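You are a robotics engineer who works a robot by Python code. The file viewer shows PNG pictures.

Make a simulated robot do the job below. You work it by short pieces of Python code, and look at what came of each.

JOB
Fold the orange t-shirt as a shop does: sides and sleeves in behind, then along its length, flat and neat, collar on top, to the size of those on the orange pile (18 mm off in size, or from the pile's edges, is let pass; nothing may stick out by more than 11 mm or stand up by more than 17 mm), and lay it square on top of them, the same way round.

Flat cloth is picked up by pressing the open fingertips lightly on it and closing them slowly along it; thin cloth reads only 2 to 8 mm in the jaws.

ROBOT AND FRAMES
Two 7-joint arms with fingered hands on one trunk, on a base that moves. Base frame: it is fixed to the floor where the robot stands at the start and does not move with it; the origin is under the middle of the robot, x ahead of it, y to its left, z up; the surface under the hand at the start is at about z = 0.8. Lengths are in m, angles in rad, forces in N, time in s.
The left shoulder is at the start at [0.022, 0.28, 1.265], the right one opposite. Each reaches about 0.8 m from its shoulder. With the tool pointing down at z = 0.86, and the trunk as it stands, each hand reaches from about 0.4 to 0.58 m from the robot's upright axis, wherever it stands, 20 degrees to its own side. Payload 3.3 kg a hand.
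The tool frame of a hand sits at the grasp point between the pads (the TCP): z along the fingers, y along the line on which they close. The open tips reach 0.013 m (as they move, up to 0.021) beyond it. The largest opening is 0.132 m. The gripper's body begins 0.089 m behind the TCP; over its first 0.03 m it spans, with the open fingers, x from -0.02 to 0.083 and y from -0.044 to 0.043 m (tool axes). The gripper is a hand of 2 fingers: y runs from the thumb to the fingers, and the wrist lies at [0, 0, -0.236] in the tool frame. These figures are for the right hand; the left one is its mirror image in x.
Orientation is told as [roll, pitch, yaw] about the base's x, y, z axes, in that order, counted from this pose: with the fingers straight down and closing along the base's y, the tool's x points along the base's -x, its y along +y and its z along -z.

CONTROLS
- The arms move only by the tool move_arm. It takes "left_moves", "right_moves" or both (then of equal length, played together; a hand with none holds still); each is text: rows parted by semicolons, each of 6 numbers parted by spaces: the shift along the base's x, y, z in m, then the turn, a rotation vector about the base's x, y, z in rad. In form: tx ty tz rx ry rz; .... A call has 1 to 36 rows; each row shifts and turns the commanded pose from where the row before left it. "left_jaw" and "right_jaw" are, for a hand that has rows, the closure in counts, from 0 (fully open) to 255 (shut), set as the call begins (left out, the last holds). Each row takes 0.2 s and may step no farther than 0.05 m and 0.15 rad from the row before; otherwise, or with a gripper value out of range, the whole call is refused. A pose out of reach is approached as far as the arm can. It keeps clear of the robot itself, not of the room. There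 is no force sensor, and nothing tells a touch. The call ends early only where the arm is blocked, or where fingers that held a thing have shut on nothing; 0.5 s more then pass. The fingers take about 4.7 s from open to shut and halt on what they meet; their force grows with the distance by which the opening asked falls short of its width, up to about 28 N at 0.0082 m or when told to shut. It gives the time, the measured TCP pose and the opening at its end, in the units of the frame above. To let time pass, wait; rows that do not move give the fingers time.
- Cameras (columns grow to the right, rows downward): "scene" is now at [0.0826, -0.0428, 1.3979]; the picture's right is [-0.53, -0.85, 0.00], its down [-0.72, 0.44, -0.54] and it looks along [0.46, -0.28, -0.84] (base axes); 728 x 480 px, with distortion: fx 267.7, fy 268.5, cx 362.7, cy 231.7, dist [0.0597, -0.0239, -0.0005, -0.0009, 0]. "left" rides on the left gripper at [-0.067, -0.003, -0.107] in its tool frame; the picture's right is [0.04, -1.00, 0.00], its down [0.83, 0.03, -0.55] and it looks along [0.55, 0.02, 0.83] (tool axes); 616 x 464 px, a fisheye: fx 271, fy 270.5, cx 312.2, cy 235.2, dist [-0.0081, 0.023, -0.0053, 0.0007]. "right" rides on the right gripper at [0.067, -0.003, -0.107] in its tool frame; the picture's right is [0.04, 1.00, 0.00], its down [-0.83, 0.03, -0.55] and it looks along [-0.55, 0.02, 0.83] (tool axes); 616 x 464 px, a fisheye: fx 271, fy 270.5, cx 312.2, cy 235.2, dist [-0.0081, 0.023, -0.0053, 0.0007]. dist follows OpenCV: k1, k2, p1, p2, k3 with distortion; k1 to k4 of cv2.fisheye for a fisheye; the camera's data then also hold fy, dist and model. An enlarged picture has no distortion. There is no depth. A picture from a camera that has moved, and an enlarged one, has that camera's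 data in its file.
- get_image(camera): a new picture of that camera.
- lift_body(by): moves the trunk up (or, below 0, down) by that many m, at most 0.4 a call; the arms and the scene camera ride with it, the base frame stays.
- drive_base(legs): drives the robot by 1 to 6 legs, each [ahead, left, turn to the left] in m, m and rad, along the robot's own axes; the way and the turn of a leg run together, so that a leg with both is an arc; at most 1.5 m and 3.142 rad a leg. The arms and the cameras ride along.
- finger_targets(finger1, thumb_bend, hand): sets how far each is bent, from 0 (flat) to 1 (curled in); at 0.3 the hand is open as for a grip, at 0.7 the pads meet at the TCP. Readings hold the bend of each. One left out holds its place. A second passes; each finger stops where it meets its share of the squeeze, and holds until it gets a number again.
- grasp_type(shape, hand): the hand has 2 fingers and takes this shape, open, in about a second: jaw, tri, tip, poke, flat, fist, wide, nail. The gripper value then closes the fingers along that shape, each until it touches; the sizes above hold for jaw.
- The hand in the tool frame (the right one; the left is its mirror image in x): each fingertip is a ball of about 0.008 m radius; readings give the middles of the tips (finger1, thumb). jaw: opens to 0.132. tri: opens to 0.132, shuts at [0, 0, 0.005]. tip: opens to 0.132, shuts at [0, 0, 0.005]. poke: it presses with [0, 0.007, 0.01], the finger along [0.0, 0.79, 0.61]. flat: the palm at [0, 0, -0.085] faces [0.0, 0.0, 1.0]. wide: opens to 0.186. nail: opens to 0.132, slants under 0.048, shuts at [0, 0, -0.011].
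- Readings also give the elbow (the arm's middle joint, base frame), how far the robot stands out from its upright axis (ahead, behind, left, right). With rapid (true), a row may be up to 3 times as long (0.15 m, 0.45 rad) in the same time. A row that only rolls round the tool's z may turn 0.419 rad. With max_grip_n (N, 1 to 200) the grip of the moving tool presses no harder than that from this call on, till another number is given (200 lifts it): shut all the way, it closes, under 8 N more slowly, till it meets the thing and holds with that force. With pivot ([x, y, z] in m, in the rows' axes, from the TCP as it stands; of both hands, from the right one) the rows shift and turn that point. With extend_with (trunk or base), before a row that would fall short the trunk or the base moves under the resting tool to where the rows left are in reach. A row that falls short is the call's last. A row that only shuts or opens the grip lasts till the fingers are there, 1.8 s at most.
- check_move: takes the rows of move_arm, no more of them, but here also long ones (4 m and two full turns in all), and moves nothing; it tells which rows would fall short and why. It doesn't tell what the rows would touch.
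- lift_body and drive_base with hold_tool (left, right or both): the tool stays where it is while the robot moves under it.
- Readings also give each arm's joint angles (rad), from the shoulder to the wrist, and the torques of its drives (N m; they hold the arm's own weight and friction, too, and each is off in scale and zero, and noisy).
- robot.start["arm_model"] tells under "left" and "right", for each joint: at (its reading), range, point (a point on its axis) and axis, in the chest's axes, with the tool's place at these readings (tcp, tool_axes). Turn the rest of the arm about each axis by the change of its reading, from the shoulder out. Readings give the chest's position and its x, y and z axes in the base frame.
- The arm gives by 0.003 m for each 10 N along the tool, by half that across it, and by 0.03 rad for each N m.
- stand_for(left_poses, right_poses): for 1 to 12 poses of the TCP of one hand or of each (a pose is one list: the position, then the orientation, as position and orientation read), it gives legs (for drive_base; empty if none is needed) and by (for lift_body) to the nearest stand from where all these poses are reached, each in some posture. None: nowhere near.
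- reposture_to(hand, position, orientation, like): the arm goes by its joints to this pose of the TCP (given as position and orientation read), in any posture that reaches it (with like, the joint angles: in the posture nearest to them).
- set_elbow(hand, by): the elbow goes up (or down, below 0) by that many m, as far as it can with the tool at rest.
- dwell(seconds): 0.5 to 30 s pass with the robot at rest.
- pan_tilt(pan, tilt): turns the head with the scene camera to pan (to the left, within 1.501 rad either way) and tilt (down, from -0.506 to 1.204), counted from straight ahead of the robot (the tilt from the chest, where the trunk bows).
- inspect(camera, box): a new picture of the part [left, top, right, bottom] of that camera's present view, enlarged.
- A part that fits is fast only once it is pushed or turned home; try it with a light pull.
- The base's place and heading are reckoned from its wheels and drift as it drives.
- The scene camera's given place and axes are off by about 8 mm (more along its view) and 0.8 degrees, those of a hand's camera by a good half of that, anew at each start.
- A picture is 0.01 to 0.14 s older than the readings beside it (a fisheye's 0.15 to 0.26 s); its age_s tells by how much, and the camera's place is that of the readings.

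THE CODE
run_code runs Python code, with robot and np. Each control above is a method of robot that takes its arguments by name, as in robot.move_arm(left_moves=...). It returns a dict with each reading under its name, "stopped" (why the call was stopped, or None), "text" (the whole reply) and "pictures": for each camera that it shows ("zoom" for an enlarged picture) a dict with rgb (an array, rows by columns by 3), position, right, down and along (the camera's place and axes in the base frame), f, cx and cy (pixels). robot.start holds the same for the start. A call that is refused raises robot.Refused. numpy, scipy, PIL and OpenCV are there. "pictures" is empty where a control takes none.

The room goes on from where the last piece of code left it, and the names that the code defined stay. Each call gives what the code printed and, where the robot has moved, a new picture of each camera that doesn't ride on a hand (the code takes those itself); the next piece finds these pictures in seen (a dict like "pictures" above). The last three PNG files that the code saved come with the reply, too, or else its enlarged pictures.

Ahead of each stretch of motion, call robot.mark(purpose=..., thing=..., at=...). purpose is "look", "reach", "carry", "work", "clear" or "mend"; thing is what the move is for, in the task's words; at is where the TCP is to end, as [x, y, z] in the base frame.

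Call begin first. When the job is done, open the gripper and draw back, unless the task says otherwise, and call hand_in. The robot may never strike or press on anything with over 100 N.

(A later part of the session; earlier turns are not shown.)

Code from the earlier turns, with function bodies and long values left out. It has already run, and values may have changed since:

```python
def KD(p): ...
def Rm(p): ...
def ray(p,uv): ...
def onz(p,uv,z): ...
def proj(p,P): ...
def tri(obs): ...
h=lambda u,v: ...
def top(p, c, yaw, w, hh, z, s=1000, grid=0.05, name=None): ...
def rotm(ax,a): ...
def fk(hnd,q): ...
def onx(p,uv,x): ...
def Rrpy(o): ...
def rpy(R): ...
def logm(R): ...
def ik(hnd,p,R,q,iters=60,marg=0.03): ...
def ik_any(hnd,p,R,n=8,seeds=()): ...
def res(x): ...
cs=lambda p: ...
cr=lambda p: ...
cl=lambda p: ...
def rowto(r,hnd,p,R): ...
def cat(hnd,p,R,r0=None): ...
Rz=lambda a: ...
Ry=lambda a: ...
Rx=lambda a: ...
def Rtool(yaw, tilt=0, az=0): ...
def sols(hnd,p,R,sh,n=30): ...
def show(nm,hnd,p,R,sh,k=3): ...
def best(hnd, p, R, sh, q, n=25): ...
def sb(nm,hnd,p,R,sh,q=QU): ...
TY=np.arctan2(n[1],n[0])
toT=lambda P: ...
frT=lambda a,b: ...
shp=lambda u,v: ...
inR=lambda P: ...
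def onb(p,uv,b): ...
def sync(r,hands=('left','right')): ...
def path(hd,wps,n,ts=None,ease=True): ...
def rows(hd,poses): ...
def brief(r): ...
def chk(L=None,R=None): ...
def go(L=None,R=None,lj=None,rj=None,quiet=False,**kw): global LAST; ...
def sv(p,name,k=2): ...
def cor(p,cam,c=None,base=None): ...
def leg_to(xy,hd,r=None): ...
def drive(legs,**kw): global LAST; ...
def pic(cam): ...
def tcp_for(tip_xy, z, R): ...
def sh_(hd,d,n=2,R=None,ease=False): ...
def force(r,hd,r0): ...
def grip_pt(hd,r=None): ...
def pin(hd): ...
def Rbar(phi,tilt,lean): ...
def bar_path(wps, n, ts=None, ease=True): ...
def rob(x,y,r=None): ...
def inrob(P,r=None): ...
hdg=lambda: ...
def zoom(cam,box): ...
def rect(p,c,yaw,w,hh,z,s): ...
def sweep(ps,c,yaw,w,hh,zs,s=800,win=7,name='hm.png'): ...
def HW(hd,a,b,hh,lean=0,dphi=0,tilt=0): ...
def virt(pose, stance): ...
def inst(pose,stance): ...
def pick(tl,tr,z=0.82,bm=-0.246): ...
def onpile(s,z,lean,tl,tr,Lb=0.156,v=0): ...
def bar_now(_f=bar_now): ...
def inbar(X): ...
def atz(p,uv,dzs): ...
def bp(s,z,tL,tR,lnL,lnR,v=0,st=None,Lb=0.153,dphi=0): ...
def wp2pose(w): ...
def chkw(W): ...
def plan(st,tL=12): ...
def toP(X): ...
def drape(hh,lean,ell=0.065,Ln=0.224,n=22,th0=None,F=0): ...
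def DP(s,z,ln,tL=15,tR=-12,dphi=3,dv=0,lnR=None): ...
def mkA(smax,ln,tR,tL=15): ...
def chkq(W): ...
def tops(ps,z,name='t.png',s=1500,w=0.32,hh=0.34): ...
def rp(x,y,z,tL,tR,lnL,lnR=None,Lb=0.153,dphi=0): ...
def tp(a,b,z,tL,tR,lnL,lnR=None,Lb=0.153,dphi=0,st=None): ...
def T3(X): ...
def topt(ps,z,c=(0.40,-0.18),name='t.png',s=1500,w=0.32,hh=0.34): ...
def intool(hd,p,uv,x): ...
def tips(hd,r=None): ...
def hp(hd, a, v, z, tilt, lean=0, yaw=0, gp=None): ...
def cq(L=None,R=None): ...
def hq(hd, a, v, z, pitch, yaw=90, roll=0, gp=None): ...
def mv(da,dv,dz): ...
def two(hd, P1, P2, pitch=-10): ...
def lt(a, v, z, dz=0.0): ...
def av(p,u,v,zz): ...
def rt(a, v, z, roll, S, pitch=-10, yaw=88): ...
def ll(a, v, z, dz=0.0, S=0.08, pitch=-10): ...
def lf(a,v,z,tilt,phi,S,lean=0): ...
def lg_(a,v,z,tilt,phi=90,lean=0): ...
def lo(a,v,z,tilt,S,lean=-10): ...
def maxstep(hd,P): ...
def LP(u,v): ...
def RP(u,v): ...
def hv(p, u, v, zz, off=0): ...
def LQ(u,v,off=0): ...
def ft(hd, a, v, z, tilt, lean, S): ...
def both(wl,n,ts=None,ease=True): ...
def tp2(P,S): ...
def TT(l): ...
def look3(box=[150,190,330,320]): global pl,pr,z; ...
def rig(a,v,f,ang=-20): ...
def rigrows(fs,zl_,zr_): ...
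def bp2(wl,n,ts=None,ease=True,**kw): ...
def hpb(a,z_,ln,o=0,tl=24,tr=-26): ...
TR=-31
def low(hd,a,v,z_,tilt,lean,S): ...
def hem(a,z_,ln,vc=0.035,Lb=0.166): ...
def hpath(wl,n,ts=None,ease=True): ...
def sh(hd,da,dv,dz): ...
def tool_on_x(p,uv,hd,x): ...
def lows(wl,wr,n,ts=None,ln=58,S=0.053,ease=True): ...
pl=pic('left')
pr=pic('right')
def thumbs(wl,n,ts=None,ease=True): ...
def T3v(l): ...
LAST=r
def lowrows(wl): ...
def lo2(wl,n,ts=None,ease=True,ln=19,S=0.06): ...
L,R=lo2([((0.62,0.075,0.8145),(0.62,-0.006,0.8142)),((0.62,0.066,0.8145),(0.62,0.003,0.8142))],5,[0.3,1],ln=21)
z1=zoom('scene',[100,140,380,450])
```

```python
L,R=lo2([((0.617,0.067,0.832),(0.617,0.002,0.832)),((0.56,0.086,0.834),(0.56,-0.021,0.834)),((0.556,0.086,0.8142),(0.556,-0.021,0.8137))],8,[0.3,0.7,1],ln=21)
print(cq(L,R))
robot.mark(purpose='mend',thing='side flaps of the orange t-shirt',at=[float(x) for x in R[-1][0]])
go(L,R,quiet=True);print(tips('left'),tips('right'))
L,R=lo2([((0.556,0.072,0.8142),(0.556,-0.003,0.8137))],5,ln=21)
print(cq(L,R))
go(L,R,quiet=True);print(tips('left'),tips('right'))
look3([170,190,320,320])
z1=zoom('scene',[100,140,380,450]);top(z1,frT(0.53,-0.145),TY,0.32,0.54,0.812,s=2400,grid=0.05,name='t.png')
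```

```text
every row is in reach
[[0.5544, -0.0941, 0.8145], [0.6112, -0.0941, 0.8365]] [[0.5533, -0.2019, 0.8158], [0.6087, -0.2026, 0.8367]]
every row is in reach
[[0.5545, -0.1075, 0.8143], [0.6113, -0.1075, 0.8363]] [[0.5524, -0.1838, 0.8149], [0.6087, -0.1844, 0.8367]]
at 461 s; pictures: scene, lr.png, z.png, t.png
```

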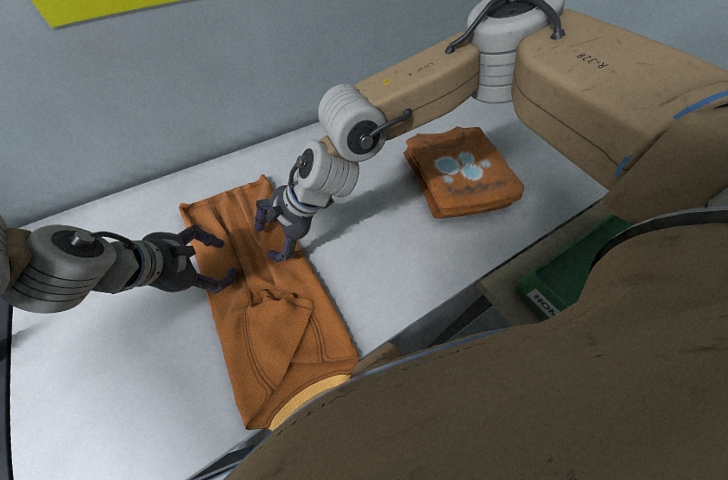

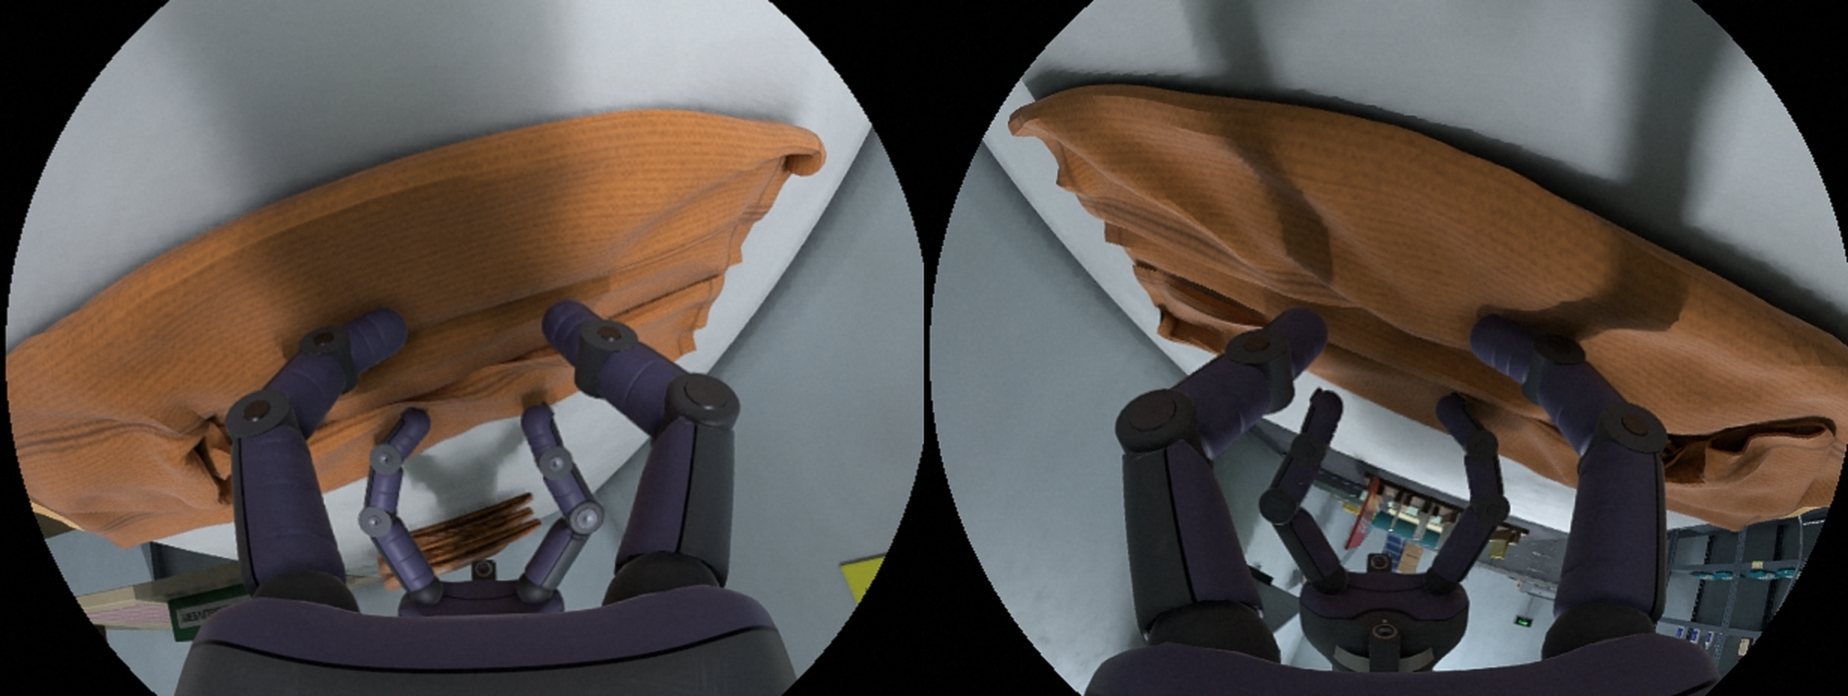

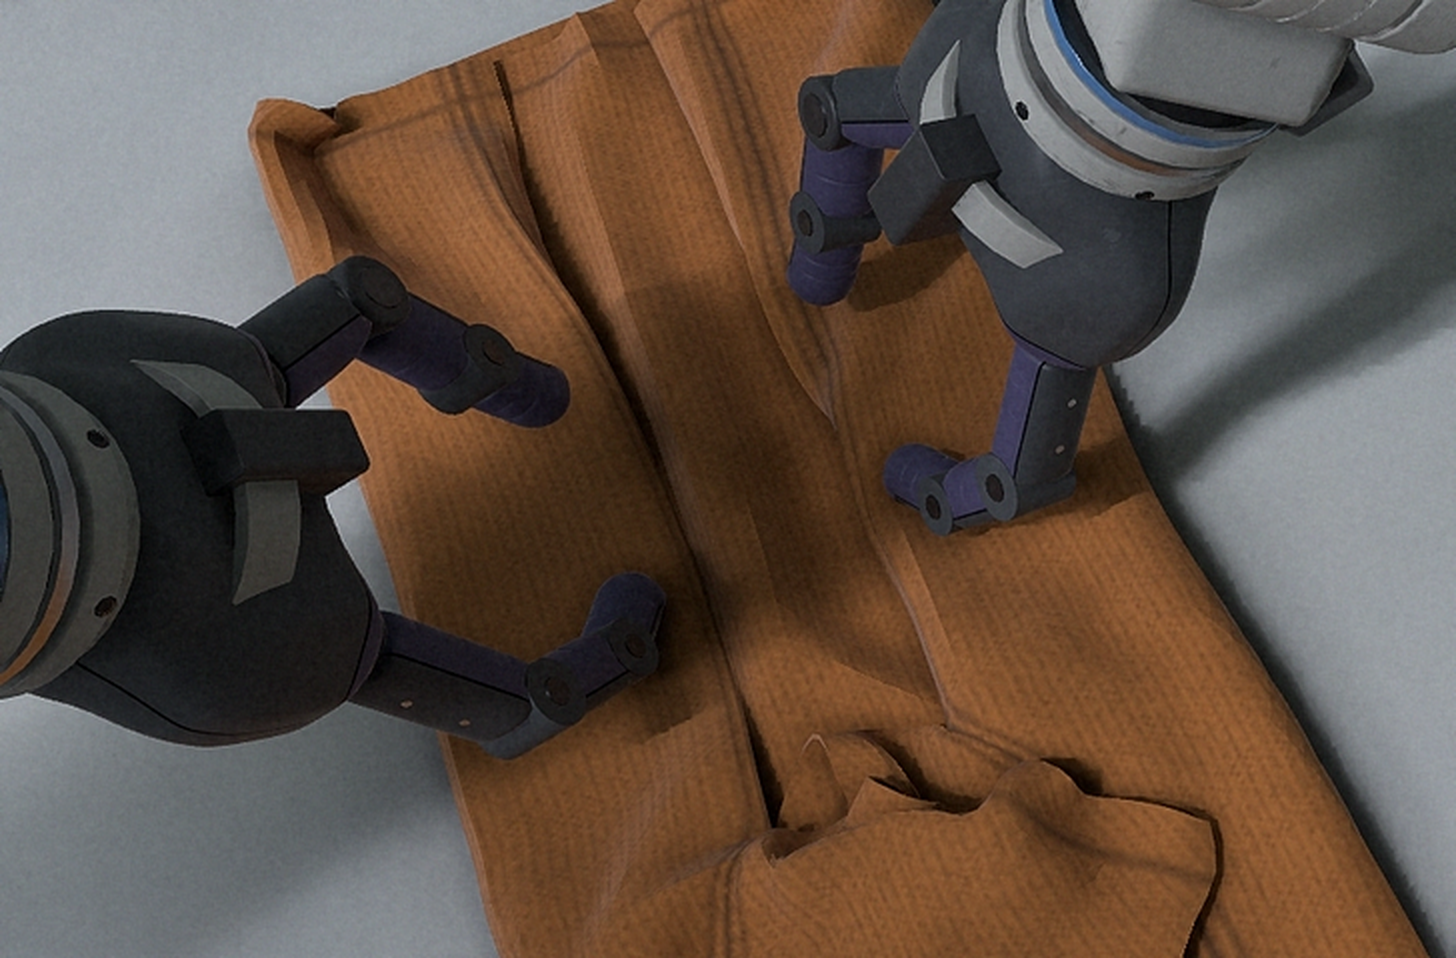

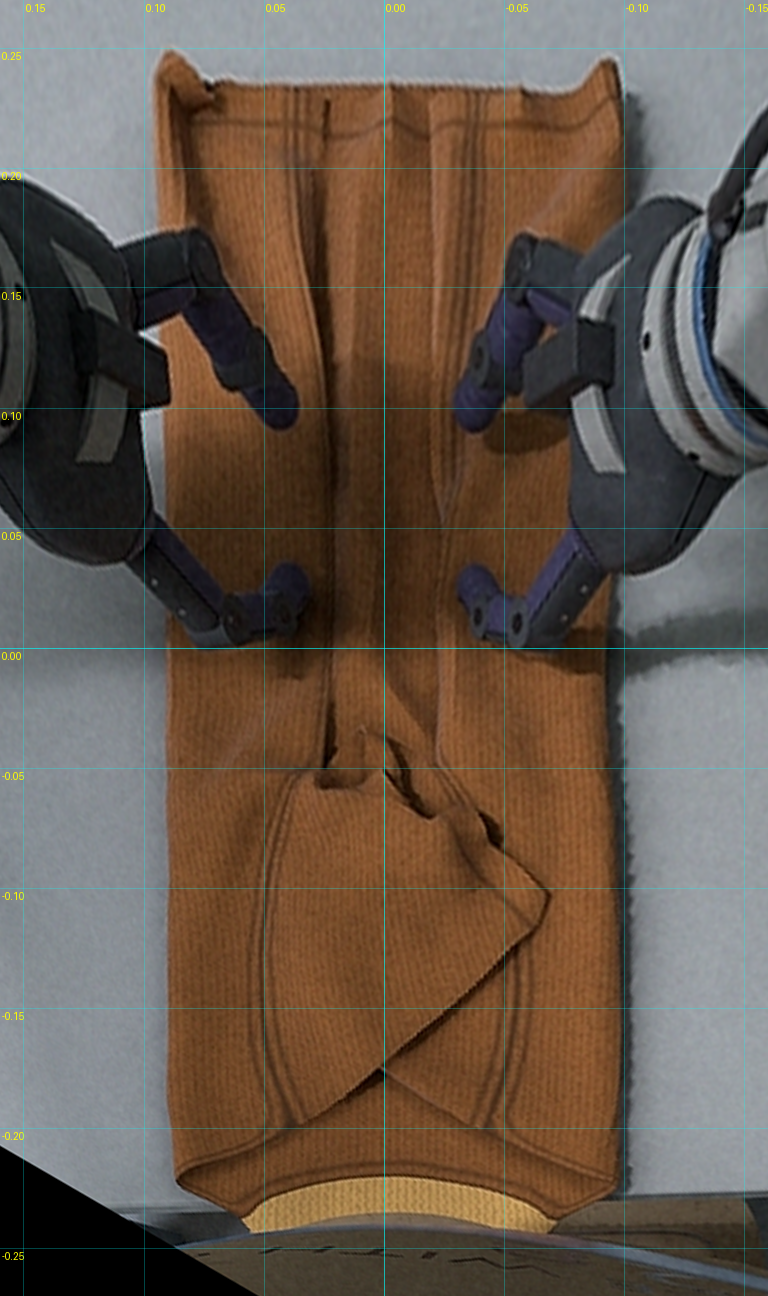

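```python
def chk1(Lp,Rp):
    t=robot.check_move(left_moves=rows('left',[Lp]),right_moves=rows('right',[Rp]))['text']
    return ' | '.join(l[:260] for l in t.split('\n') if 'fingertips' not in l)
for da in (0,0.02,0.04):
  for ln in (-3,2):
    for tl,tr in ((24,-31),(32,-36)):
        print(da,ln,tl,tr,chk1(hp('left',0.748-da,0.088,0.811,tl,ln),hp('right',0.748-da,-0.02,0.811,tr,ln)))
```

```text
0 -3 24 -31 left hand would fall short: row 1 (row 1: joint 3 at its end (1 is at the shoulder); short by 0.035 m and 0.087 rad; no clear posture reaches the last pose from here; it does with the base 0.1 m ahead and 0.0 to the left; it does with the tool turned by [-0.17 | right hand would fall short: row 1 (row 1: joint 3 at its end (1 is at the shoulder); short by 0.03 m and 0.07 rad; no clear posture reaches the last pose from here; it does with the base 0.1 m ahead and 0.0 to the left; it does with the tool turned by [-0.192
0 -3 32 -36 left hand would fall short: row 1 (row 1: joint 3 at its end (1 is at the shoulder); short by 0.032 m and 0.087 rad; no clear posture reaches the last pose from here; it does with the base 0.1 m ahead and 0.0 to the left; it does with the tool turned by [-0.15 | right hand would fall short: row 1 (row 1: joint 3 at its end (1 is at the shoulder); short by 0.029 m and 0.07 rad; the last pose is in reach with the trunk moved by -0.2 m; with extend_with the robot looks for a place from which the rows are in reach)
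0 2 24 -31 left hand would fall short: row 1 (row 1: joint 3 at its end (1 is at the shoulder); short by 0.025 m and 0.052 rad; the last pose is in reach with the trunk moved by -0.15 m; with extend_with the robot looks for a place from which the rows are in reach) | right hand would fall short: row 1 (row 1: joint 3 at its end (1 is at the shoulder); short by 0.02 m and 0.035 rad; the last pose is in reach with the trunk moved by -0.1 m; with extend_with the robot looks for a place from which the rows are in reach)
0 2 32 -36 left hand would fall short: row 1 (row 1: joint 3 at its end (1 is at the shoulder); short by 0.022 m and 0.052 rad; the last pose is in reach with the trunk moved by -0.15 m; with extend_with the robot looks for a place from which the rows are in reach) | right hand would fall short: row 1 (row 1: the arm is stretched; short by 0.02 m and 0.035 rad; the last pose is in reach with the trunk moved by -0.1 m; with extend_with the robot looks for a place from which the rows are in reach)
0.02 -3 24 -31 left hand would fall short: row 1 (row 1: joint 3 at its end (1 is at the shoulder); short by 0.022 m and 0.07 rad; the last pose is in reach with the trunk moved by -0.15 m; with extend_with the robot looks for a place from which the rows are in reach) | right hand would fall short: row 1 (row 1: the arm is stretched; short by 0.018 m and 0.052 rad; the last pose is in reach with the trunk moved by -0.1 m; with extend_with the robot looks for a place from which the rows are in reach)
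0.02 -3 32 -36 left hand would fall short: row 1 (row 1: the arm is stretched; short by 0.019 m and 0.052 rad; the last pose is in reach with the trunk moved by -0.1 m; with extend_with the robot looks for a place from which the rows are in reach) | right hand would fall short: row 1 (row 1: the arm is stretched; short by 0.017 m and 0.052 rad; the last pose is in reach with the trunk moved by -0.1 m; with extend_with the robot looks for a place from which the rows are in reach)
0.02 2 24 -31 left hand would fall short: row 1 (row 1: joint 3 at its end (1 is at the shoulder); short by 0.01 m and 0.017 rad; the last pose is in reach with the trunk moved by -0.05 m; with extend_with the robot looks for a place from which the rows are in reach) | right hand would fall short: row 1 (row 1: the arm is stretched; short by 0.006 m and 0.017 rad; the last pose is in reach with the trunk moved by -0.05 m; with extend_with the robot looks for a place from which the rows are in reach)
0.02 2 32 -36 left hand would fall short: row 1 (row 1: the arm is stretched; short by 0.008 m and 0.017 rad; the last pose is in reach with the trunk moved by -0.05 m; with extend_with the robot looks for a place from which the rows are in reach) | right hand would fall short: row 1 (row 1: the arm is stretched; short by 0.006 m and 0.017 rad; the last pose is in reach with the trunk moved by -0.05 m; with extend_with the robot looks for a place from which the rows are in reach)
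0.04 -3 24 -31 left hand would fall short: row 1 (row 1: joint 3 at its end (1 is at the shoulder); short by 0.01 m and 0.035 rad; the last pose is in reach with the trunk moved by -0.05 m; with extend_with the robot looks for a place from which the rows are in reach) | right hand would fall short: row 1 (row 1: the arm is stretched; short by 0.005 m and 0.017 rad; the last pose is in reach with the trunk moved by -0.05 m; with extend_with the robot looks for a place from which the rows are in reach)
0.04 -3 32 -36 left hand would fall short: row 1 (row 1: joint 3 at its end (1 is at the shoulder); short by 0.005 m and 0.017 rad; the last pose is in reach with the trunk moved by -0.05 m; with extend_with the robot looks for a place from which the rows are in reach)
0.04 2 24 -31 every row is in reach
0.04 2 32 -36 every row is in reach
at 461 s; pictures: scene
```

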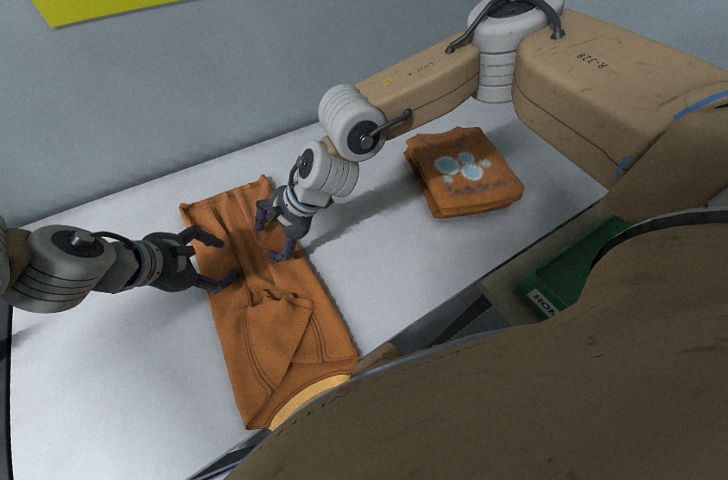

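```python
for da,dz in ((0.03,0.04),(0.03,0.06),(0.025,0.08),(0.0,0.12),(0.035,0.04)):
  for ln in (-2,):
    for tl,tr in ((24,-31),(30,-34),(36,-38)):
        s=chk1(hp('left',0.747-da,0.088,0.811+dz,tl,ln),hp('right',0.747-da,-0.02,0.811+dz,tr,ln))
        import re
        print(da,dz,ln,tl,tr,re.findall(r'(left|right) hand|short by ([0-9.]+ m and [0-9.]+)',s) or s)
print(toT(LAST['chest position'][:2]),toT(seen['scene']['position'][:2]),seen['scene']['position'])
print(robot.start.keys())
```

```text
0.03 0.04 -2 24 -31 [('left', ''), ('', '0.009 m and 0.017')]
0.03 0.04 -2 30 -34 [('left', ''), ('', '0.004 m and 0.017')]
0.03 0.04 -2 36 -38 [('left', ''), ('', '0.004 m and 0.017')]
0.03 0.06 -2 24 -31 [('left', ''), ('', '0.008 m and 0.017')]
0.03 0.06 -2 30 -34 every row is in reach
0.03 0.06 -2 36 -38 every row is in reach
0.025 0.08 -2 24 -31 [('left', ''), ('', '0.01 m and 0.017')]
0.025 0.08 -2 30 -34 [('left', ''), ('', '0.005 m and 0.017')]
0.025 0.08 -2 36 -38 every row is in reach
0.0 0.12 -2 24 -31 [('left', ''), ('', '0.029 m and 0.052'), ('right', ''), ('', '0.02 m and 0.035')]
0.0 0.12 -2 30 -34 [('left', ''), ('', '0.023 m and 0.052'), ('right', ''), ('', '0.019 m and 0.035')]
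0.0 0.12 -2 36 -38 [('left', ''), ('', '0.02 m and 0.052'), ('right', ''), ('', '0.014 m and 0.017')]
0.035 0.04 -2 24 -31 [('left', ''), ('', '0.006 m and 0.017')]
0.035 0.04 -2 30 -34 every row is in reach
0.035 0.04 -2 36 -38 every row is in reach
[ 0.1596 -0.175 ] [ 0.2389 -0.2132] [ 0.1357 -0.29    1.2958]
dict_keys(['stopped', 'text', 'clock', 'left_position', 'left_orientation', 'left_finger_gap', 'left_shape', 'left_bend', 'left_fingertips', 'left_joint angles', 'left_joint torques', 'left_elbow', 'right_position', 'right_orientation', 'right_finger_gap', 'right_shape', 'right_bend', 'right_fingertips', 'right_joint angles', 'right_joint torques', 'right_elbow', 'trunk travel left (down, up)', 'robot x, y, heading', 'stands out', 'chest position', 'chest axes', 'head pan, tilt', 'pictures', 'arm_model'])
at 461 s; pictures: scene
```

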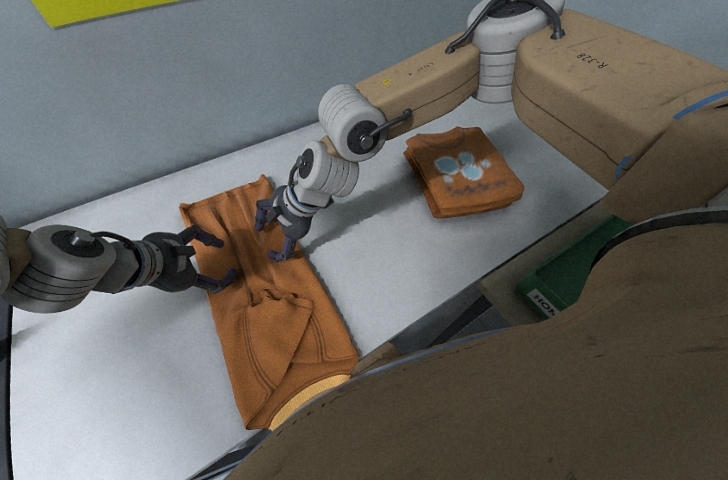

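```python
L,R=lo2([((0.556,0.0735,0.8142),(0.556,-0.006,0.8137))],2,ln=21)
L2=[low('left',0.556,0.0735,0.8142,24,21,0.06),low('left',0.56,0.075,0.84,24,20,0.06),low('left',0.62,0.08,0.885,27,10,0.06),low('left',0.665,0.068,0.897,30,3,0.06)]
R2=[low('right',0.556,-0.006,0.8137,TR,21,0.06),low('right',0.56,-0.007,0.84,TR,20,0.06),low('right',0.62,-0.015,0.885,-33,10,0.06),low('right',0.665,-0.028,0.897,-34,3,0.06)]
L=path('left',L2,11,[0.17,0.4,0.72,1]);R=path('right',R2,11,[0.17,0.4,0.72,1])
print(cq(L,R),maxstep('left',L) if 'maxstep' in globals() else '')
lg=leg_to(frT(0.183,-0.158),TY);print(lg)
```

```text
every row is in reach [0.03  0.063]
[0.03210544245722751, 0.012979163490163688, -0.024599915578217835]
at 461 s; pictures: scene
```

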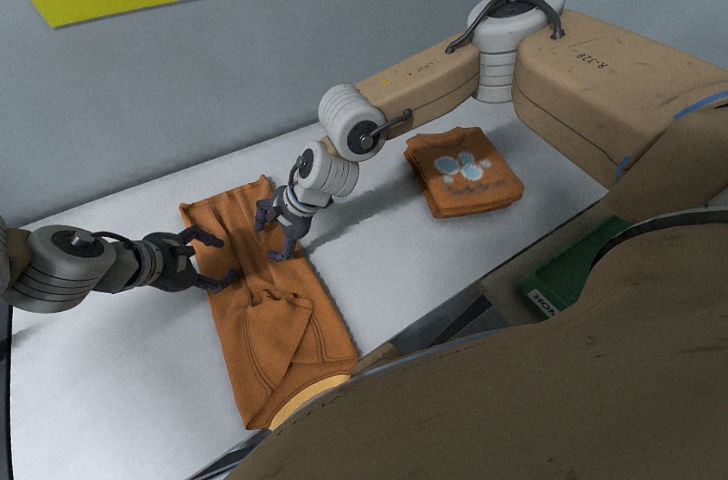

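```python
L2[-1]=low('left',0.665,0.083,0.897,30,3,0.06);R2[-1]=low('right',0.665,-0.014,0.897,-34,3,0.06)
L=path('left',L2,11,[0.17,0.4,0.72,1]);R=path('right',R2,11,[0.17,0.4,0.72,1])
print(cq(L,R))
robot.mark(purpose='reach',thing='hem of the orange t-shirt',at=[float(x) for x in hp('right',0.747,-0.013,0.811,-34,-2)[0]])
go(L,R,quiet=True)
drive([lg])
r=robot.lift_body(by=-0.045);LAST=r;sync(r);brief(r)
print(tips('left'),tips('right'),r['chest position'])
print(chk1(hp('left',0.748,0.084,0.81,30,-2),hp('right',0.748,-0.013,0.81,-34,-2)))
look3([150,130,330,280])
z1=zoom('scene',[80,130,390,470]);top(z1,frT(0.53,-0.145),TY,0.32,0.54,0.812,s=2400,grid=0.05,name='t.png')
```

```text
every row is in reach
t 466.1 stopped None base [0.1013, -0.2215, -0.405] chest [0.1143, -0.2256, 1.1608]
  left [0.6321, -0.3738, 0.9025] T [ 0.7282 -0.0948] err [0. 0. 0.] 0.000 gap 0.0452 
     q [1.77, 0.113, -2.03, 0.834, -0.84, 0.726, -0.597] tau [17.97, -0.13, 5.46, -1.95, 0.57, 0.2, 0.04] 
     tips [[0.0004, 0.0301, 0.0051], [0.0005, -0.0308, 0.0049]] [0.57, 0.56]
  right [0.587, -0.4659, 0.9039] T [ 0.723  -0.1972] err [0. 0. 0.] 0.000 gap 0.0448 
     q [1.71, 0.11, -1.869, 0.853, -0.88, 0.611, -0.581] tau [16.94, -0.11, 4.51, -0.73, 0.56, 0.06, 0.02] 
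     tips [[0.0003, 0.0299, 0.0051], [0.0007, -0.0304, 0.0046]] [0.57, 0.56]
base T [ 0.1803 -0.1637] -0.022923148817051247
t 467.3 stopped None base [0.1011, -0.2214, -0.405] chest [0.1165, -0.2266, 1.1182]
  left [0.6313, -0.3732, 0.8584] T [ 0.7272 -0.0946] err [0. 0. 0.] 0.000 gap 0.0452 
     q [1.772, 0.131, -1.969, 0.85, -0.894, 0.679, -0.637] tau [16.97, -1.02, 5.2, -2.28, 0.73, 0.34, 0.02] 
     tips [[0.0004, 0.0301, 0.0051], [0.0005, -0.0308, 0.0049]] [0.57, 0.56]
  right [0.5867, -0.4658, 0.8602] T [ 0.7227 -0.1972] err [0. 0. 0.] 0.000 gap 0.0448 
     q [1.705, 0.119, -1.798, 0.855, -0.941, 0.56, -0.63] tau [16.5, -1.03, 3.82, -1.04, 0.71, 0.26, -0.02] 
     tips [[0.0003, 0.0299, 0.0051], [0.0007, -0.0304, 0.0046]] [0.57, 0.56]
[[0.6974, -0.0967, 0.8525], [0.7581, -0.0982, 0.8562]] [[0.6932, -0.1939, 0.8542], [0.7533, -0.1961, 0.8576]] [0.1165, -0.2266, 1.1182]
every row is in reach
at 467 s; pictures: scene, lr.png, z.png, t.png
```

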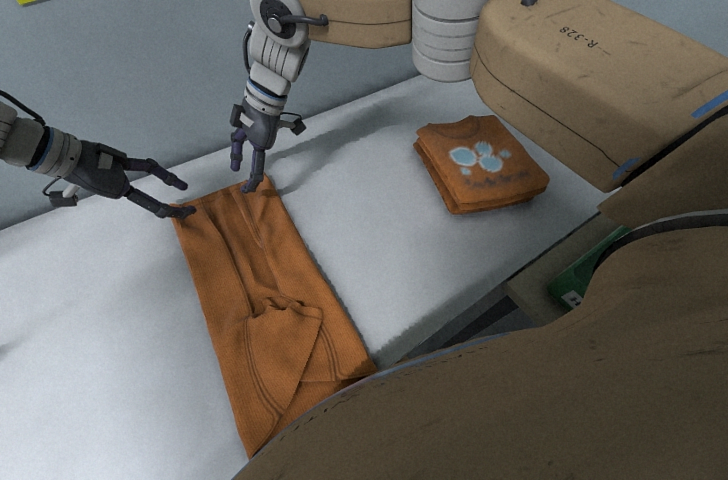

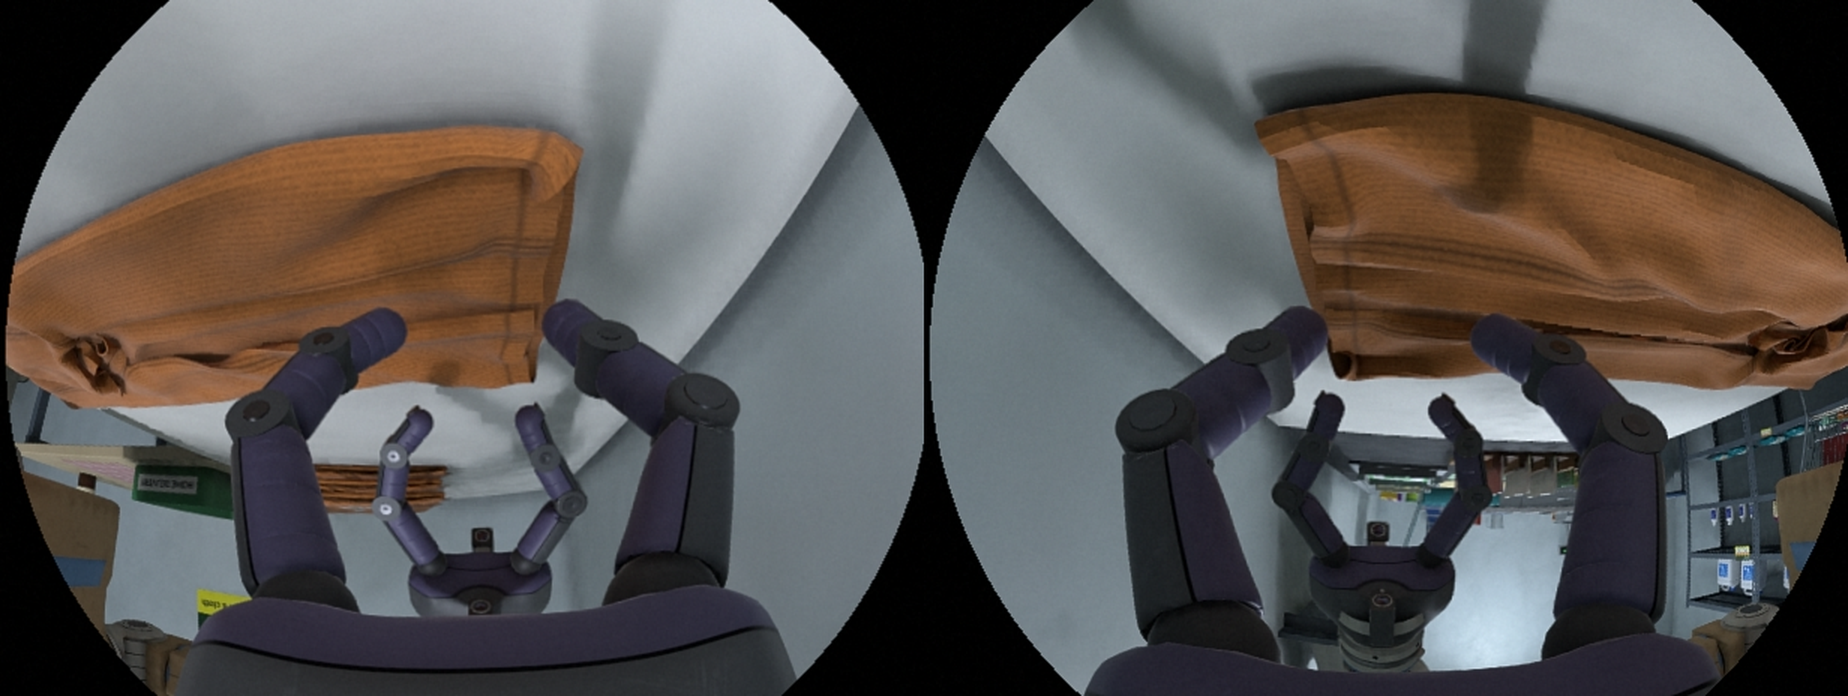

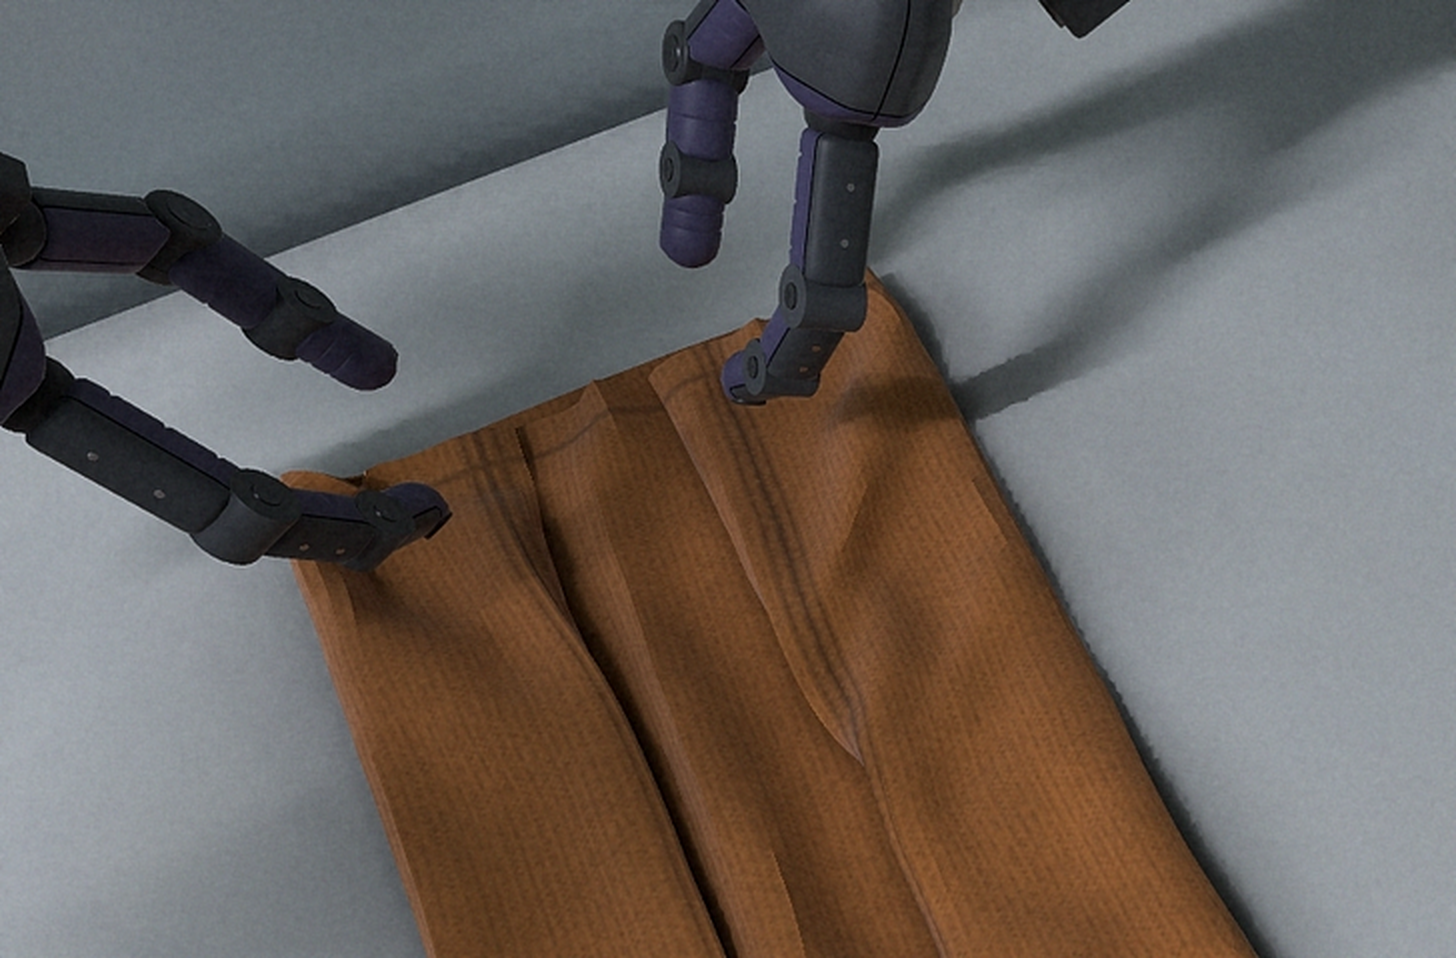

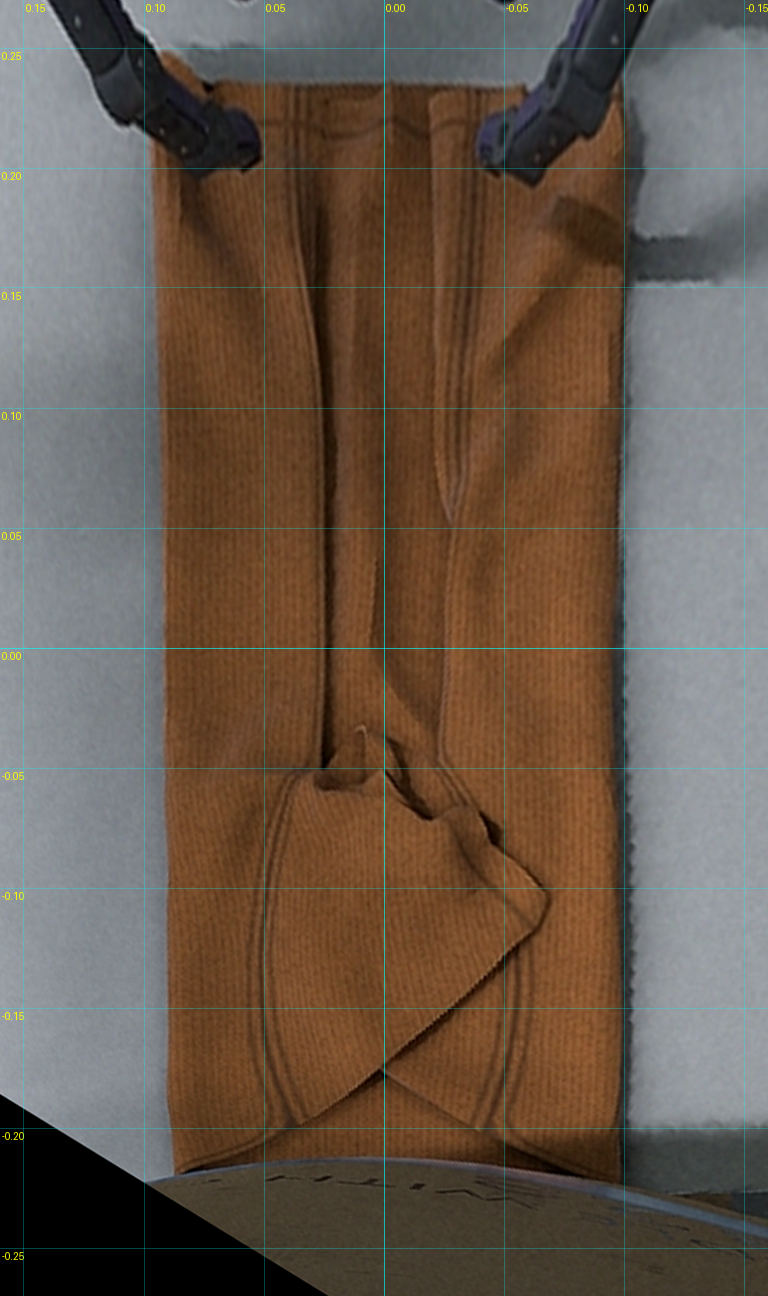

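```python
def lrav(u,v,zz):
    p=pl if u<924 else pr;u=u%924
    t_=T3(np.ravel(onz(p,((u+0.5)/1.5-0.5,(v+0.5)/1.5-0.5),zz)));return round(float(t_[0]),4),round(float(t_[1]+0.18),4)
print('L bottom edge',lrav(572,220,0.802),lrav(566,260,0.802),'flap end',lrav(562,220,0.81),lrav(553,250,0.81))
print('R bottom edge',lrav(1286,200,0.802),lrav(1297,255,0.802),'flap end',lrav(1305,210,0.81),lrav(1312,250,0.81))
for a in (0.75,0.753):
    print(chk1(hp('left',a,0.084,0.81,30,-2),hp('right',a,-0.013,0.81,-34,-2)))
```

```text
L bottom edge (0.7728, 0.0749) (0.7739, 0.0477) flap end (0.7655, 0.0833) (0.7639, 0.0651)
R bottom edge (0.7695, -0.015) (0.7719, 0.0221) flap end (0.7597, -0.0179) (0.7609, 0.0071)
right hand would fall short: row 1 (row 1: the arm is stretched; short by 0.005 m and 0.0 rad; the last pose is in reach with the trunk moved by -0.05 m; with extend_with the robot looks for a place from which the rows are in reach)
right hand would fall short: row 1 (row 1: the arm is stretched; short by 0.007 m and 0.017 rad; the last pose is in reach with the trunk moved by -0.05 m; with extend_with the robot looks for a place from which the rows are in reach)
at 467 s; pictures: scene
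```

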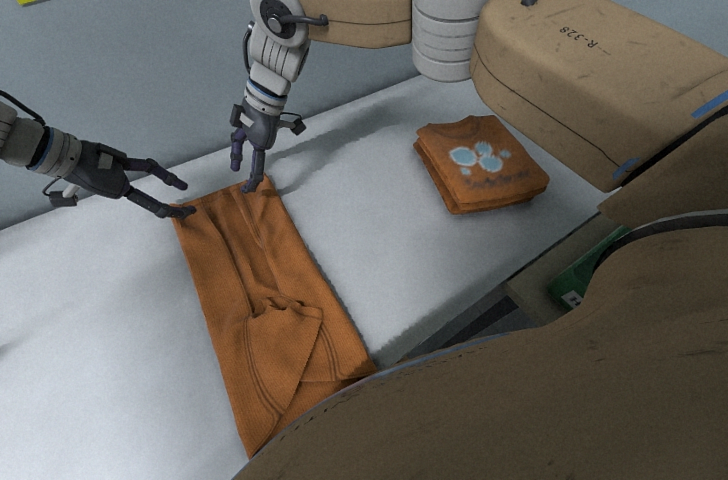

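```python
L=path('left',[hp('left',0.746,0.084,0.835,30,0),hp('left',0.748,0.084,0.8095,30,-1)],7,[0.5,1])
R=path('right',[hp('right',0.744,-0.014,0.835,-36,0),hp('right',0.746,-0.014,0.8092,-36,-1)],7,[0.5,1])
c=cq(L,R);print(c)
if 'every row' in c:
    r0=LAST
    go(L,R,quiet=True);print(tips('left'),tips('right'),force(LAST,'left',r0),force(LAST,'right',r0))
    look3([150,150,310,260])
```

```text
every row is in reach
[[0.7194, -0.0969, 0.8118], [0.7803, -0.0969, 0.811]] [[0.7168, -0.1936, 0.8111], [0.7771, -0.1942, 0.8102]] [-1.2929 -5.0523  6.5679] [-1.4875  4.8129  5.631 ]
at 469 s; pictures: scene, lr.png, z.png
```

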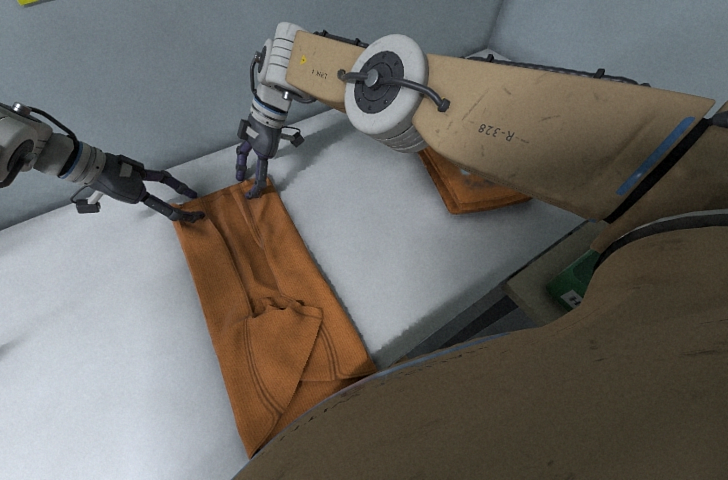

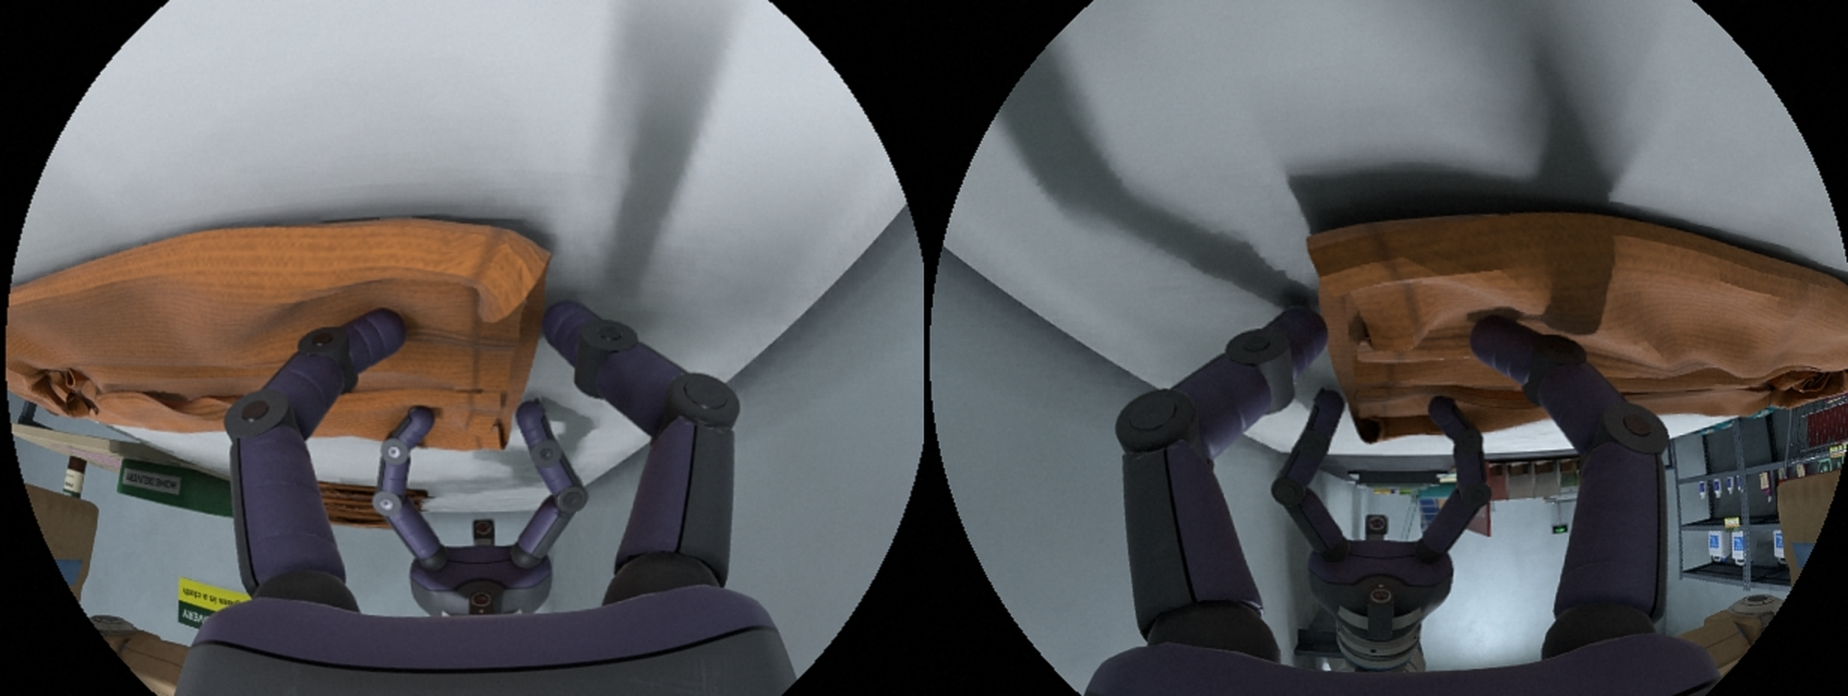

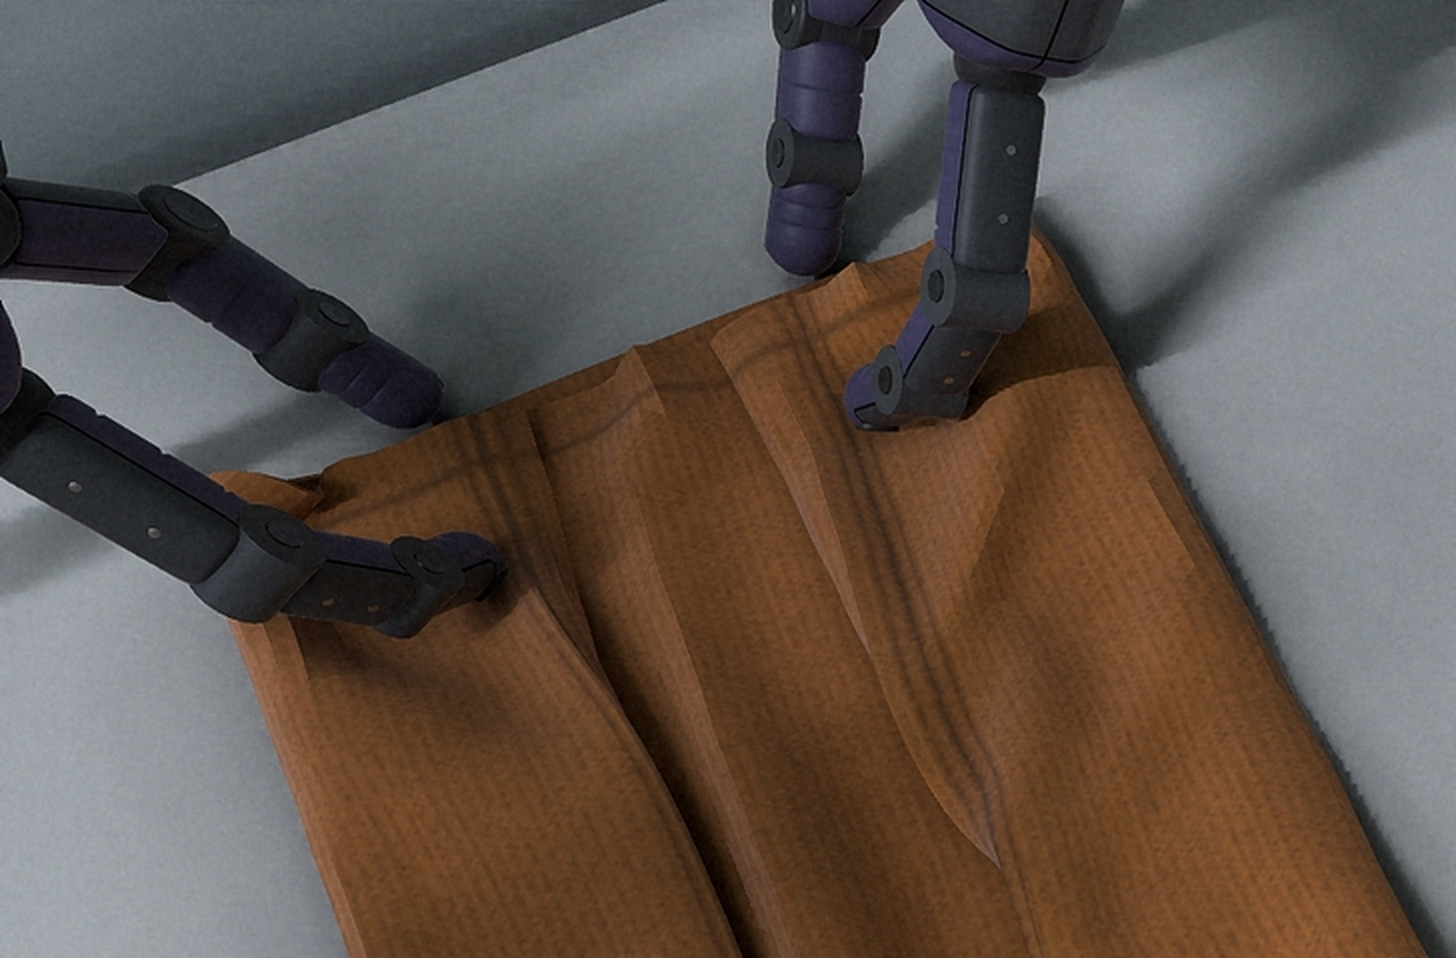

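```python
L=path('left',[hp('left',0.7465,0.084,0.8082,30,-1.8),hp('left',0.7385,0.084,0.8085,30,-3)],4,[0.25,1],ease=False)
R=path('right',[hp('right',0.7445,-0.014,0.8083,-36,-1.6),hp('right',0.7365,-0.014,0.8087,-36,-3)],4,[0.25,1],ease=False)
c=cq(L,R);print(c)
if 'every row' in c:
    robot.mark(purpose='reach',thing='hem of the orange t-shirt',at=[float(x) for x in hp('right',0.725,-0.014,0.81,-36,-2)[0]])
    go(L,R,lj=207,rj=207,quiet=True);print(tips('left'),tips('right'),force(LAST,'left',r0),force(LAST,'right',r0))
    look3([150,150,310,260])
```

```text
every row is in reach
[[0.7344, -0.0938, 0.8138], [0.7514, -0.0943, 0.8117]] [[0.7304, -0.1966, 0.8131], [0.7482, -0.1955, 0.811]] [-0.0896 -4.0539  0.53  ] [-0.2745  3.5212  1.207 ]
at 471 s; pictures: scene, lr.png, z.png
```

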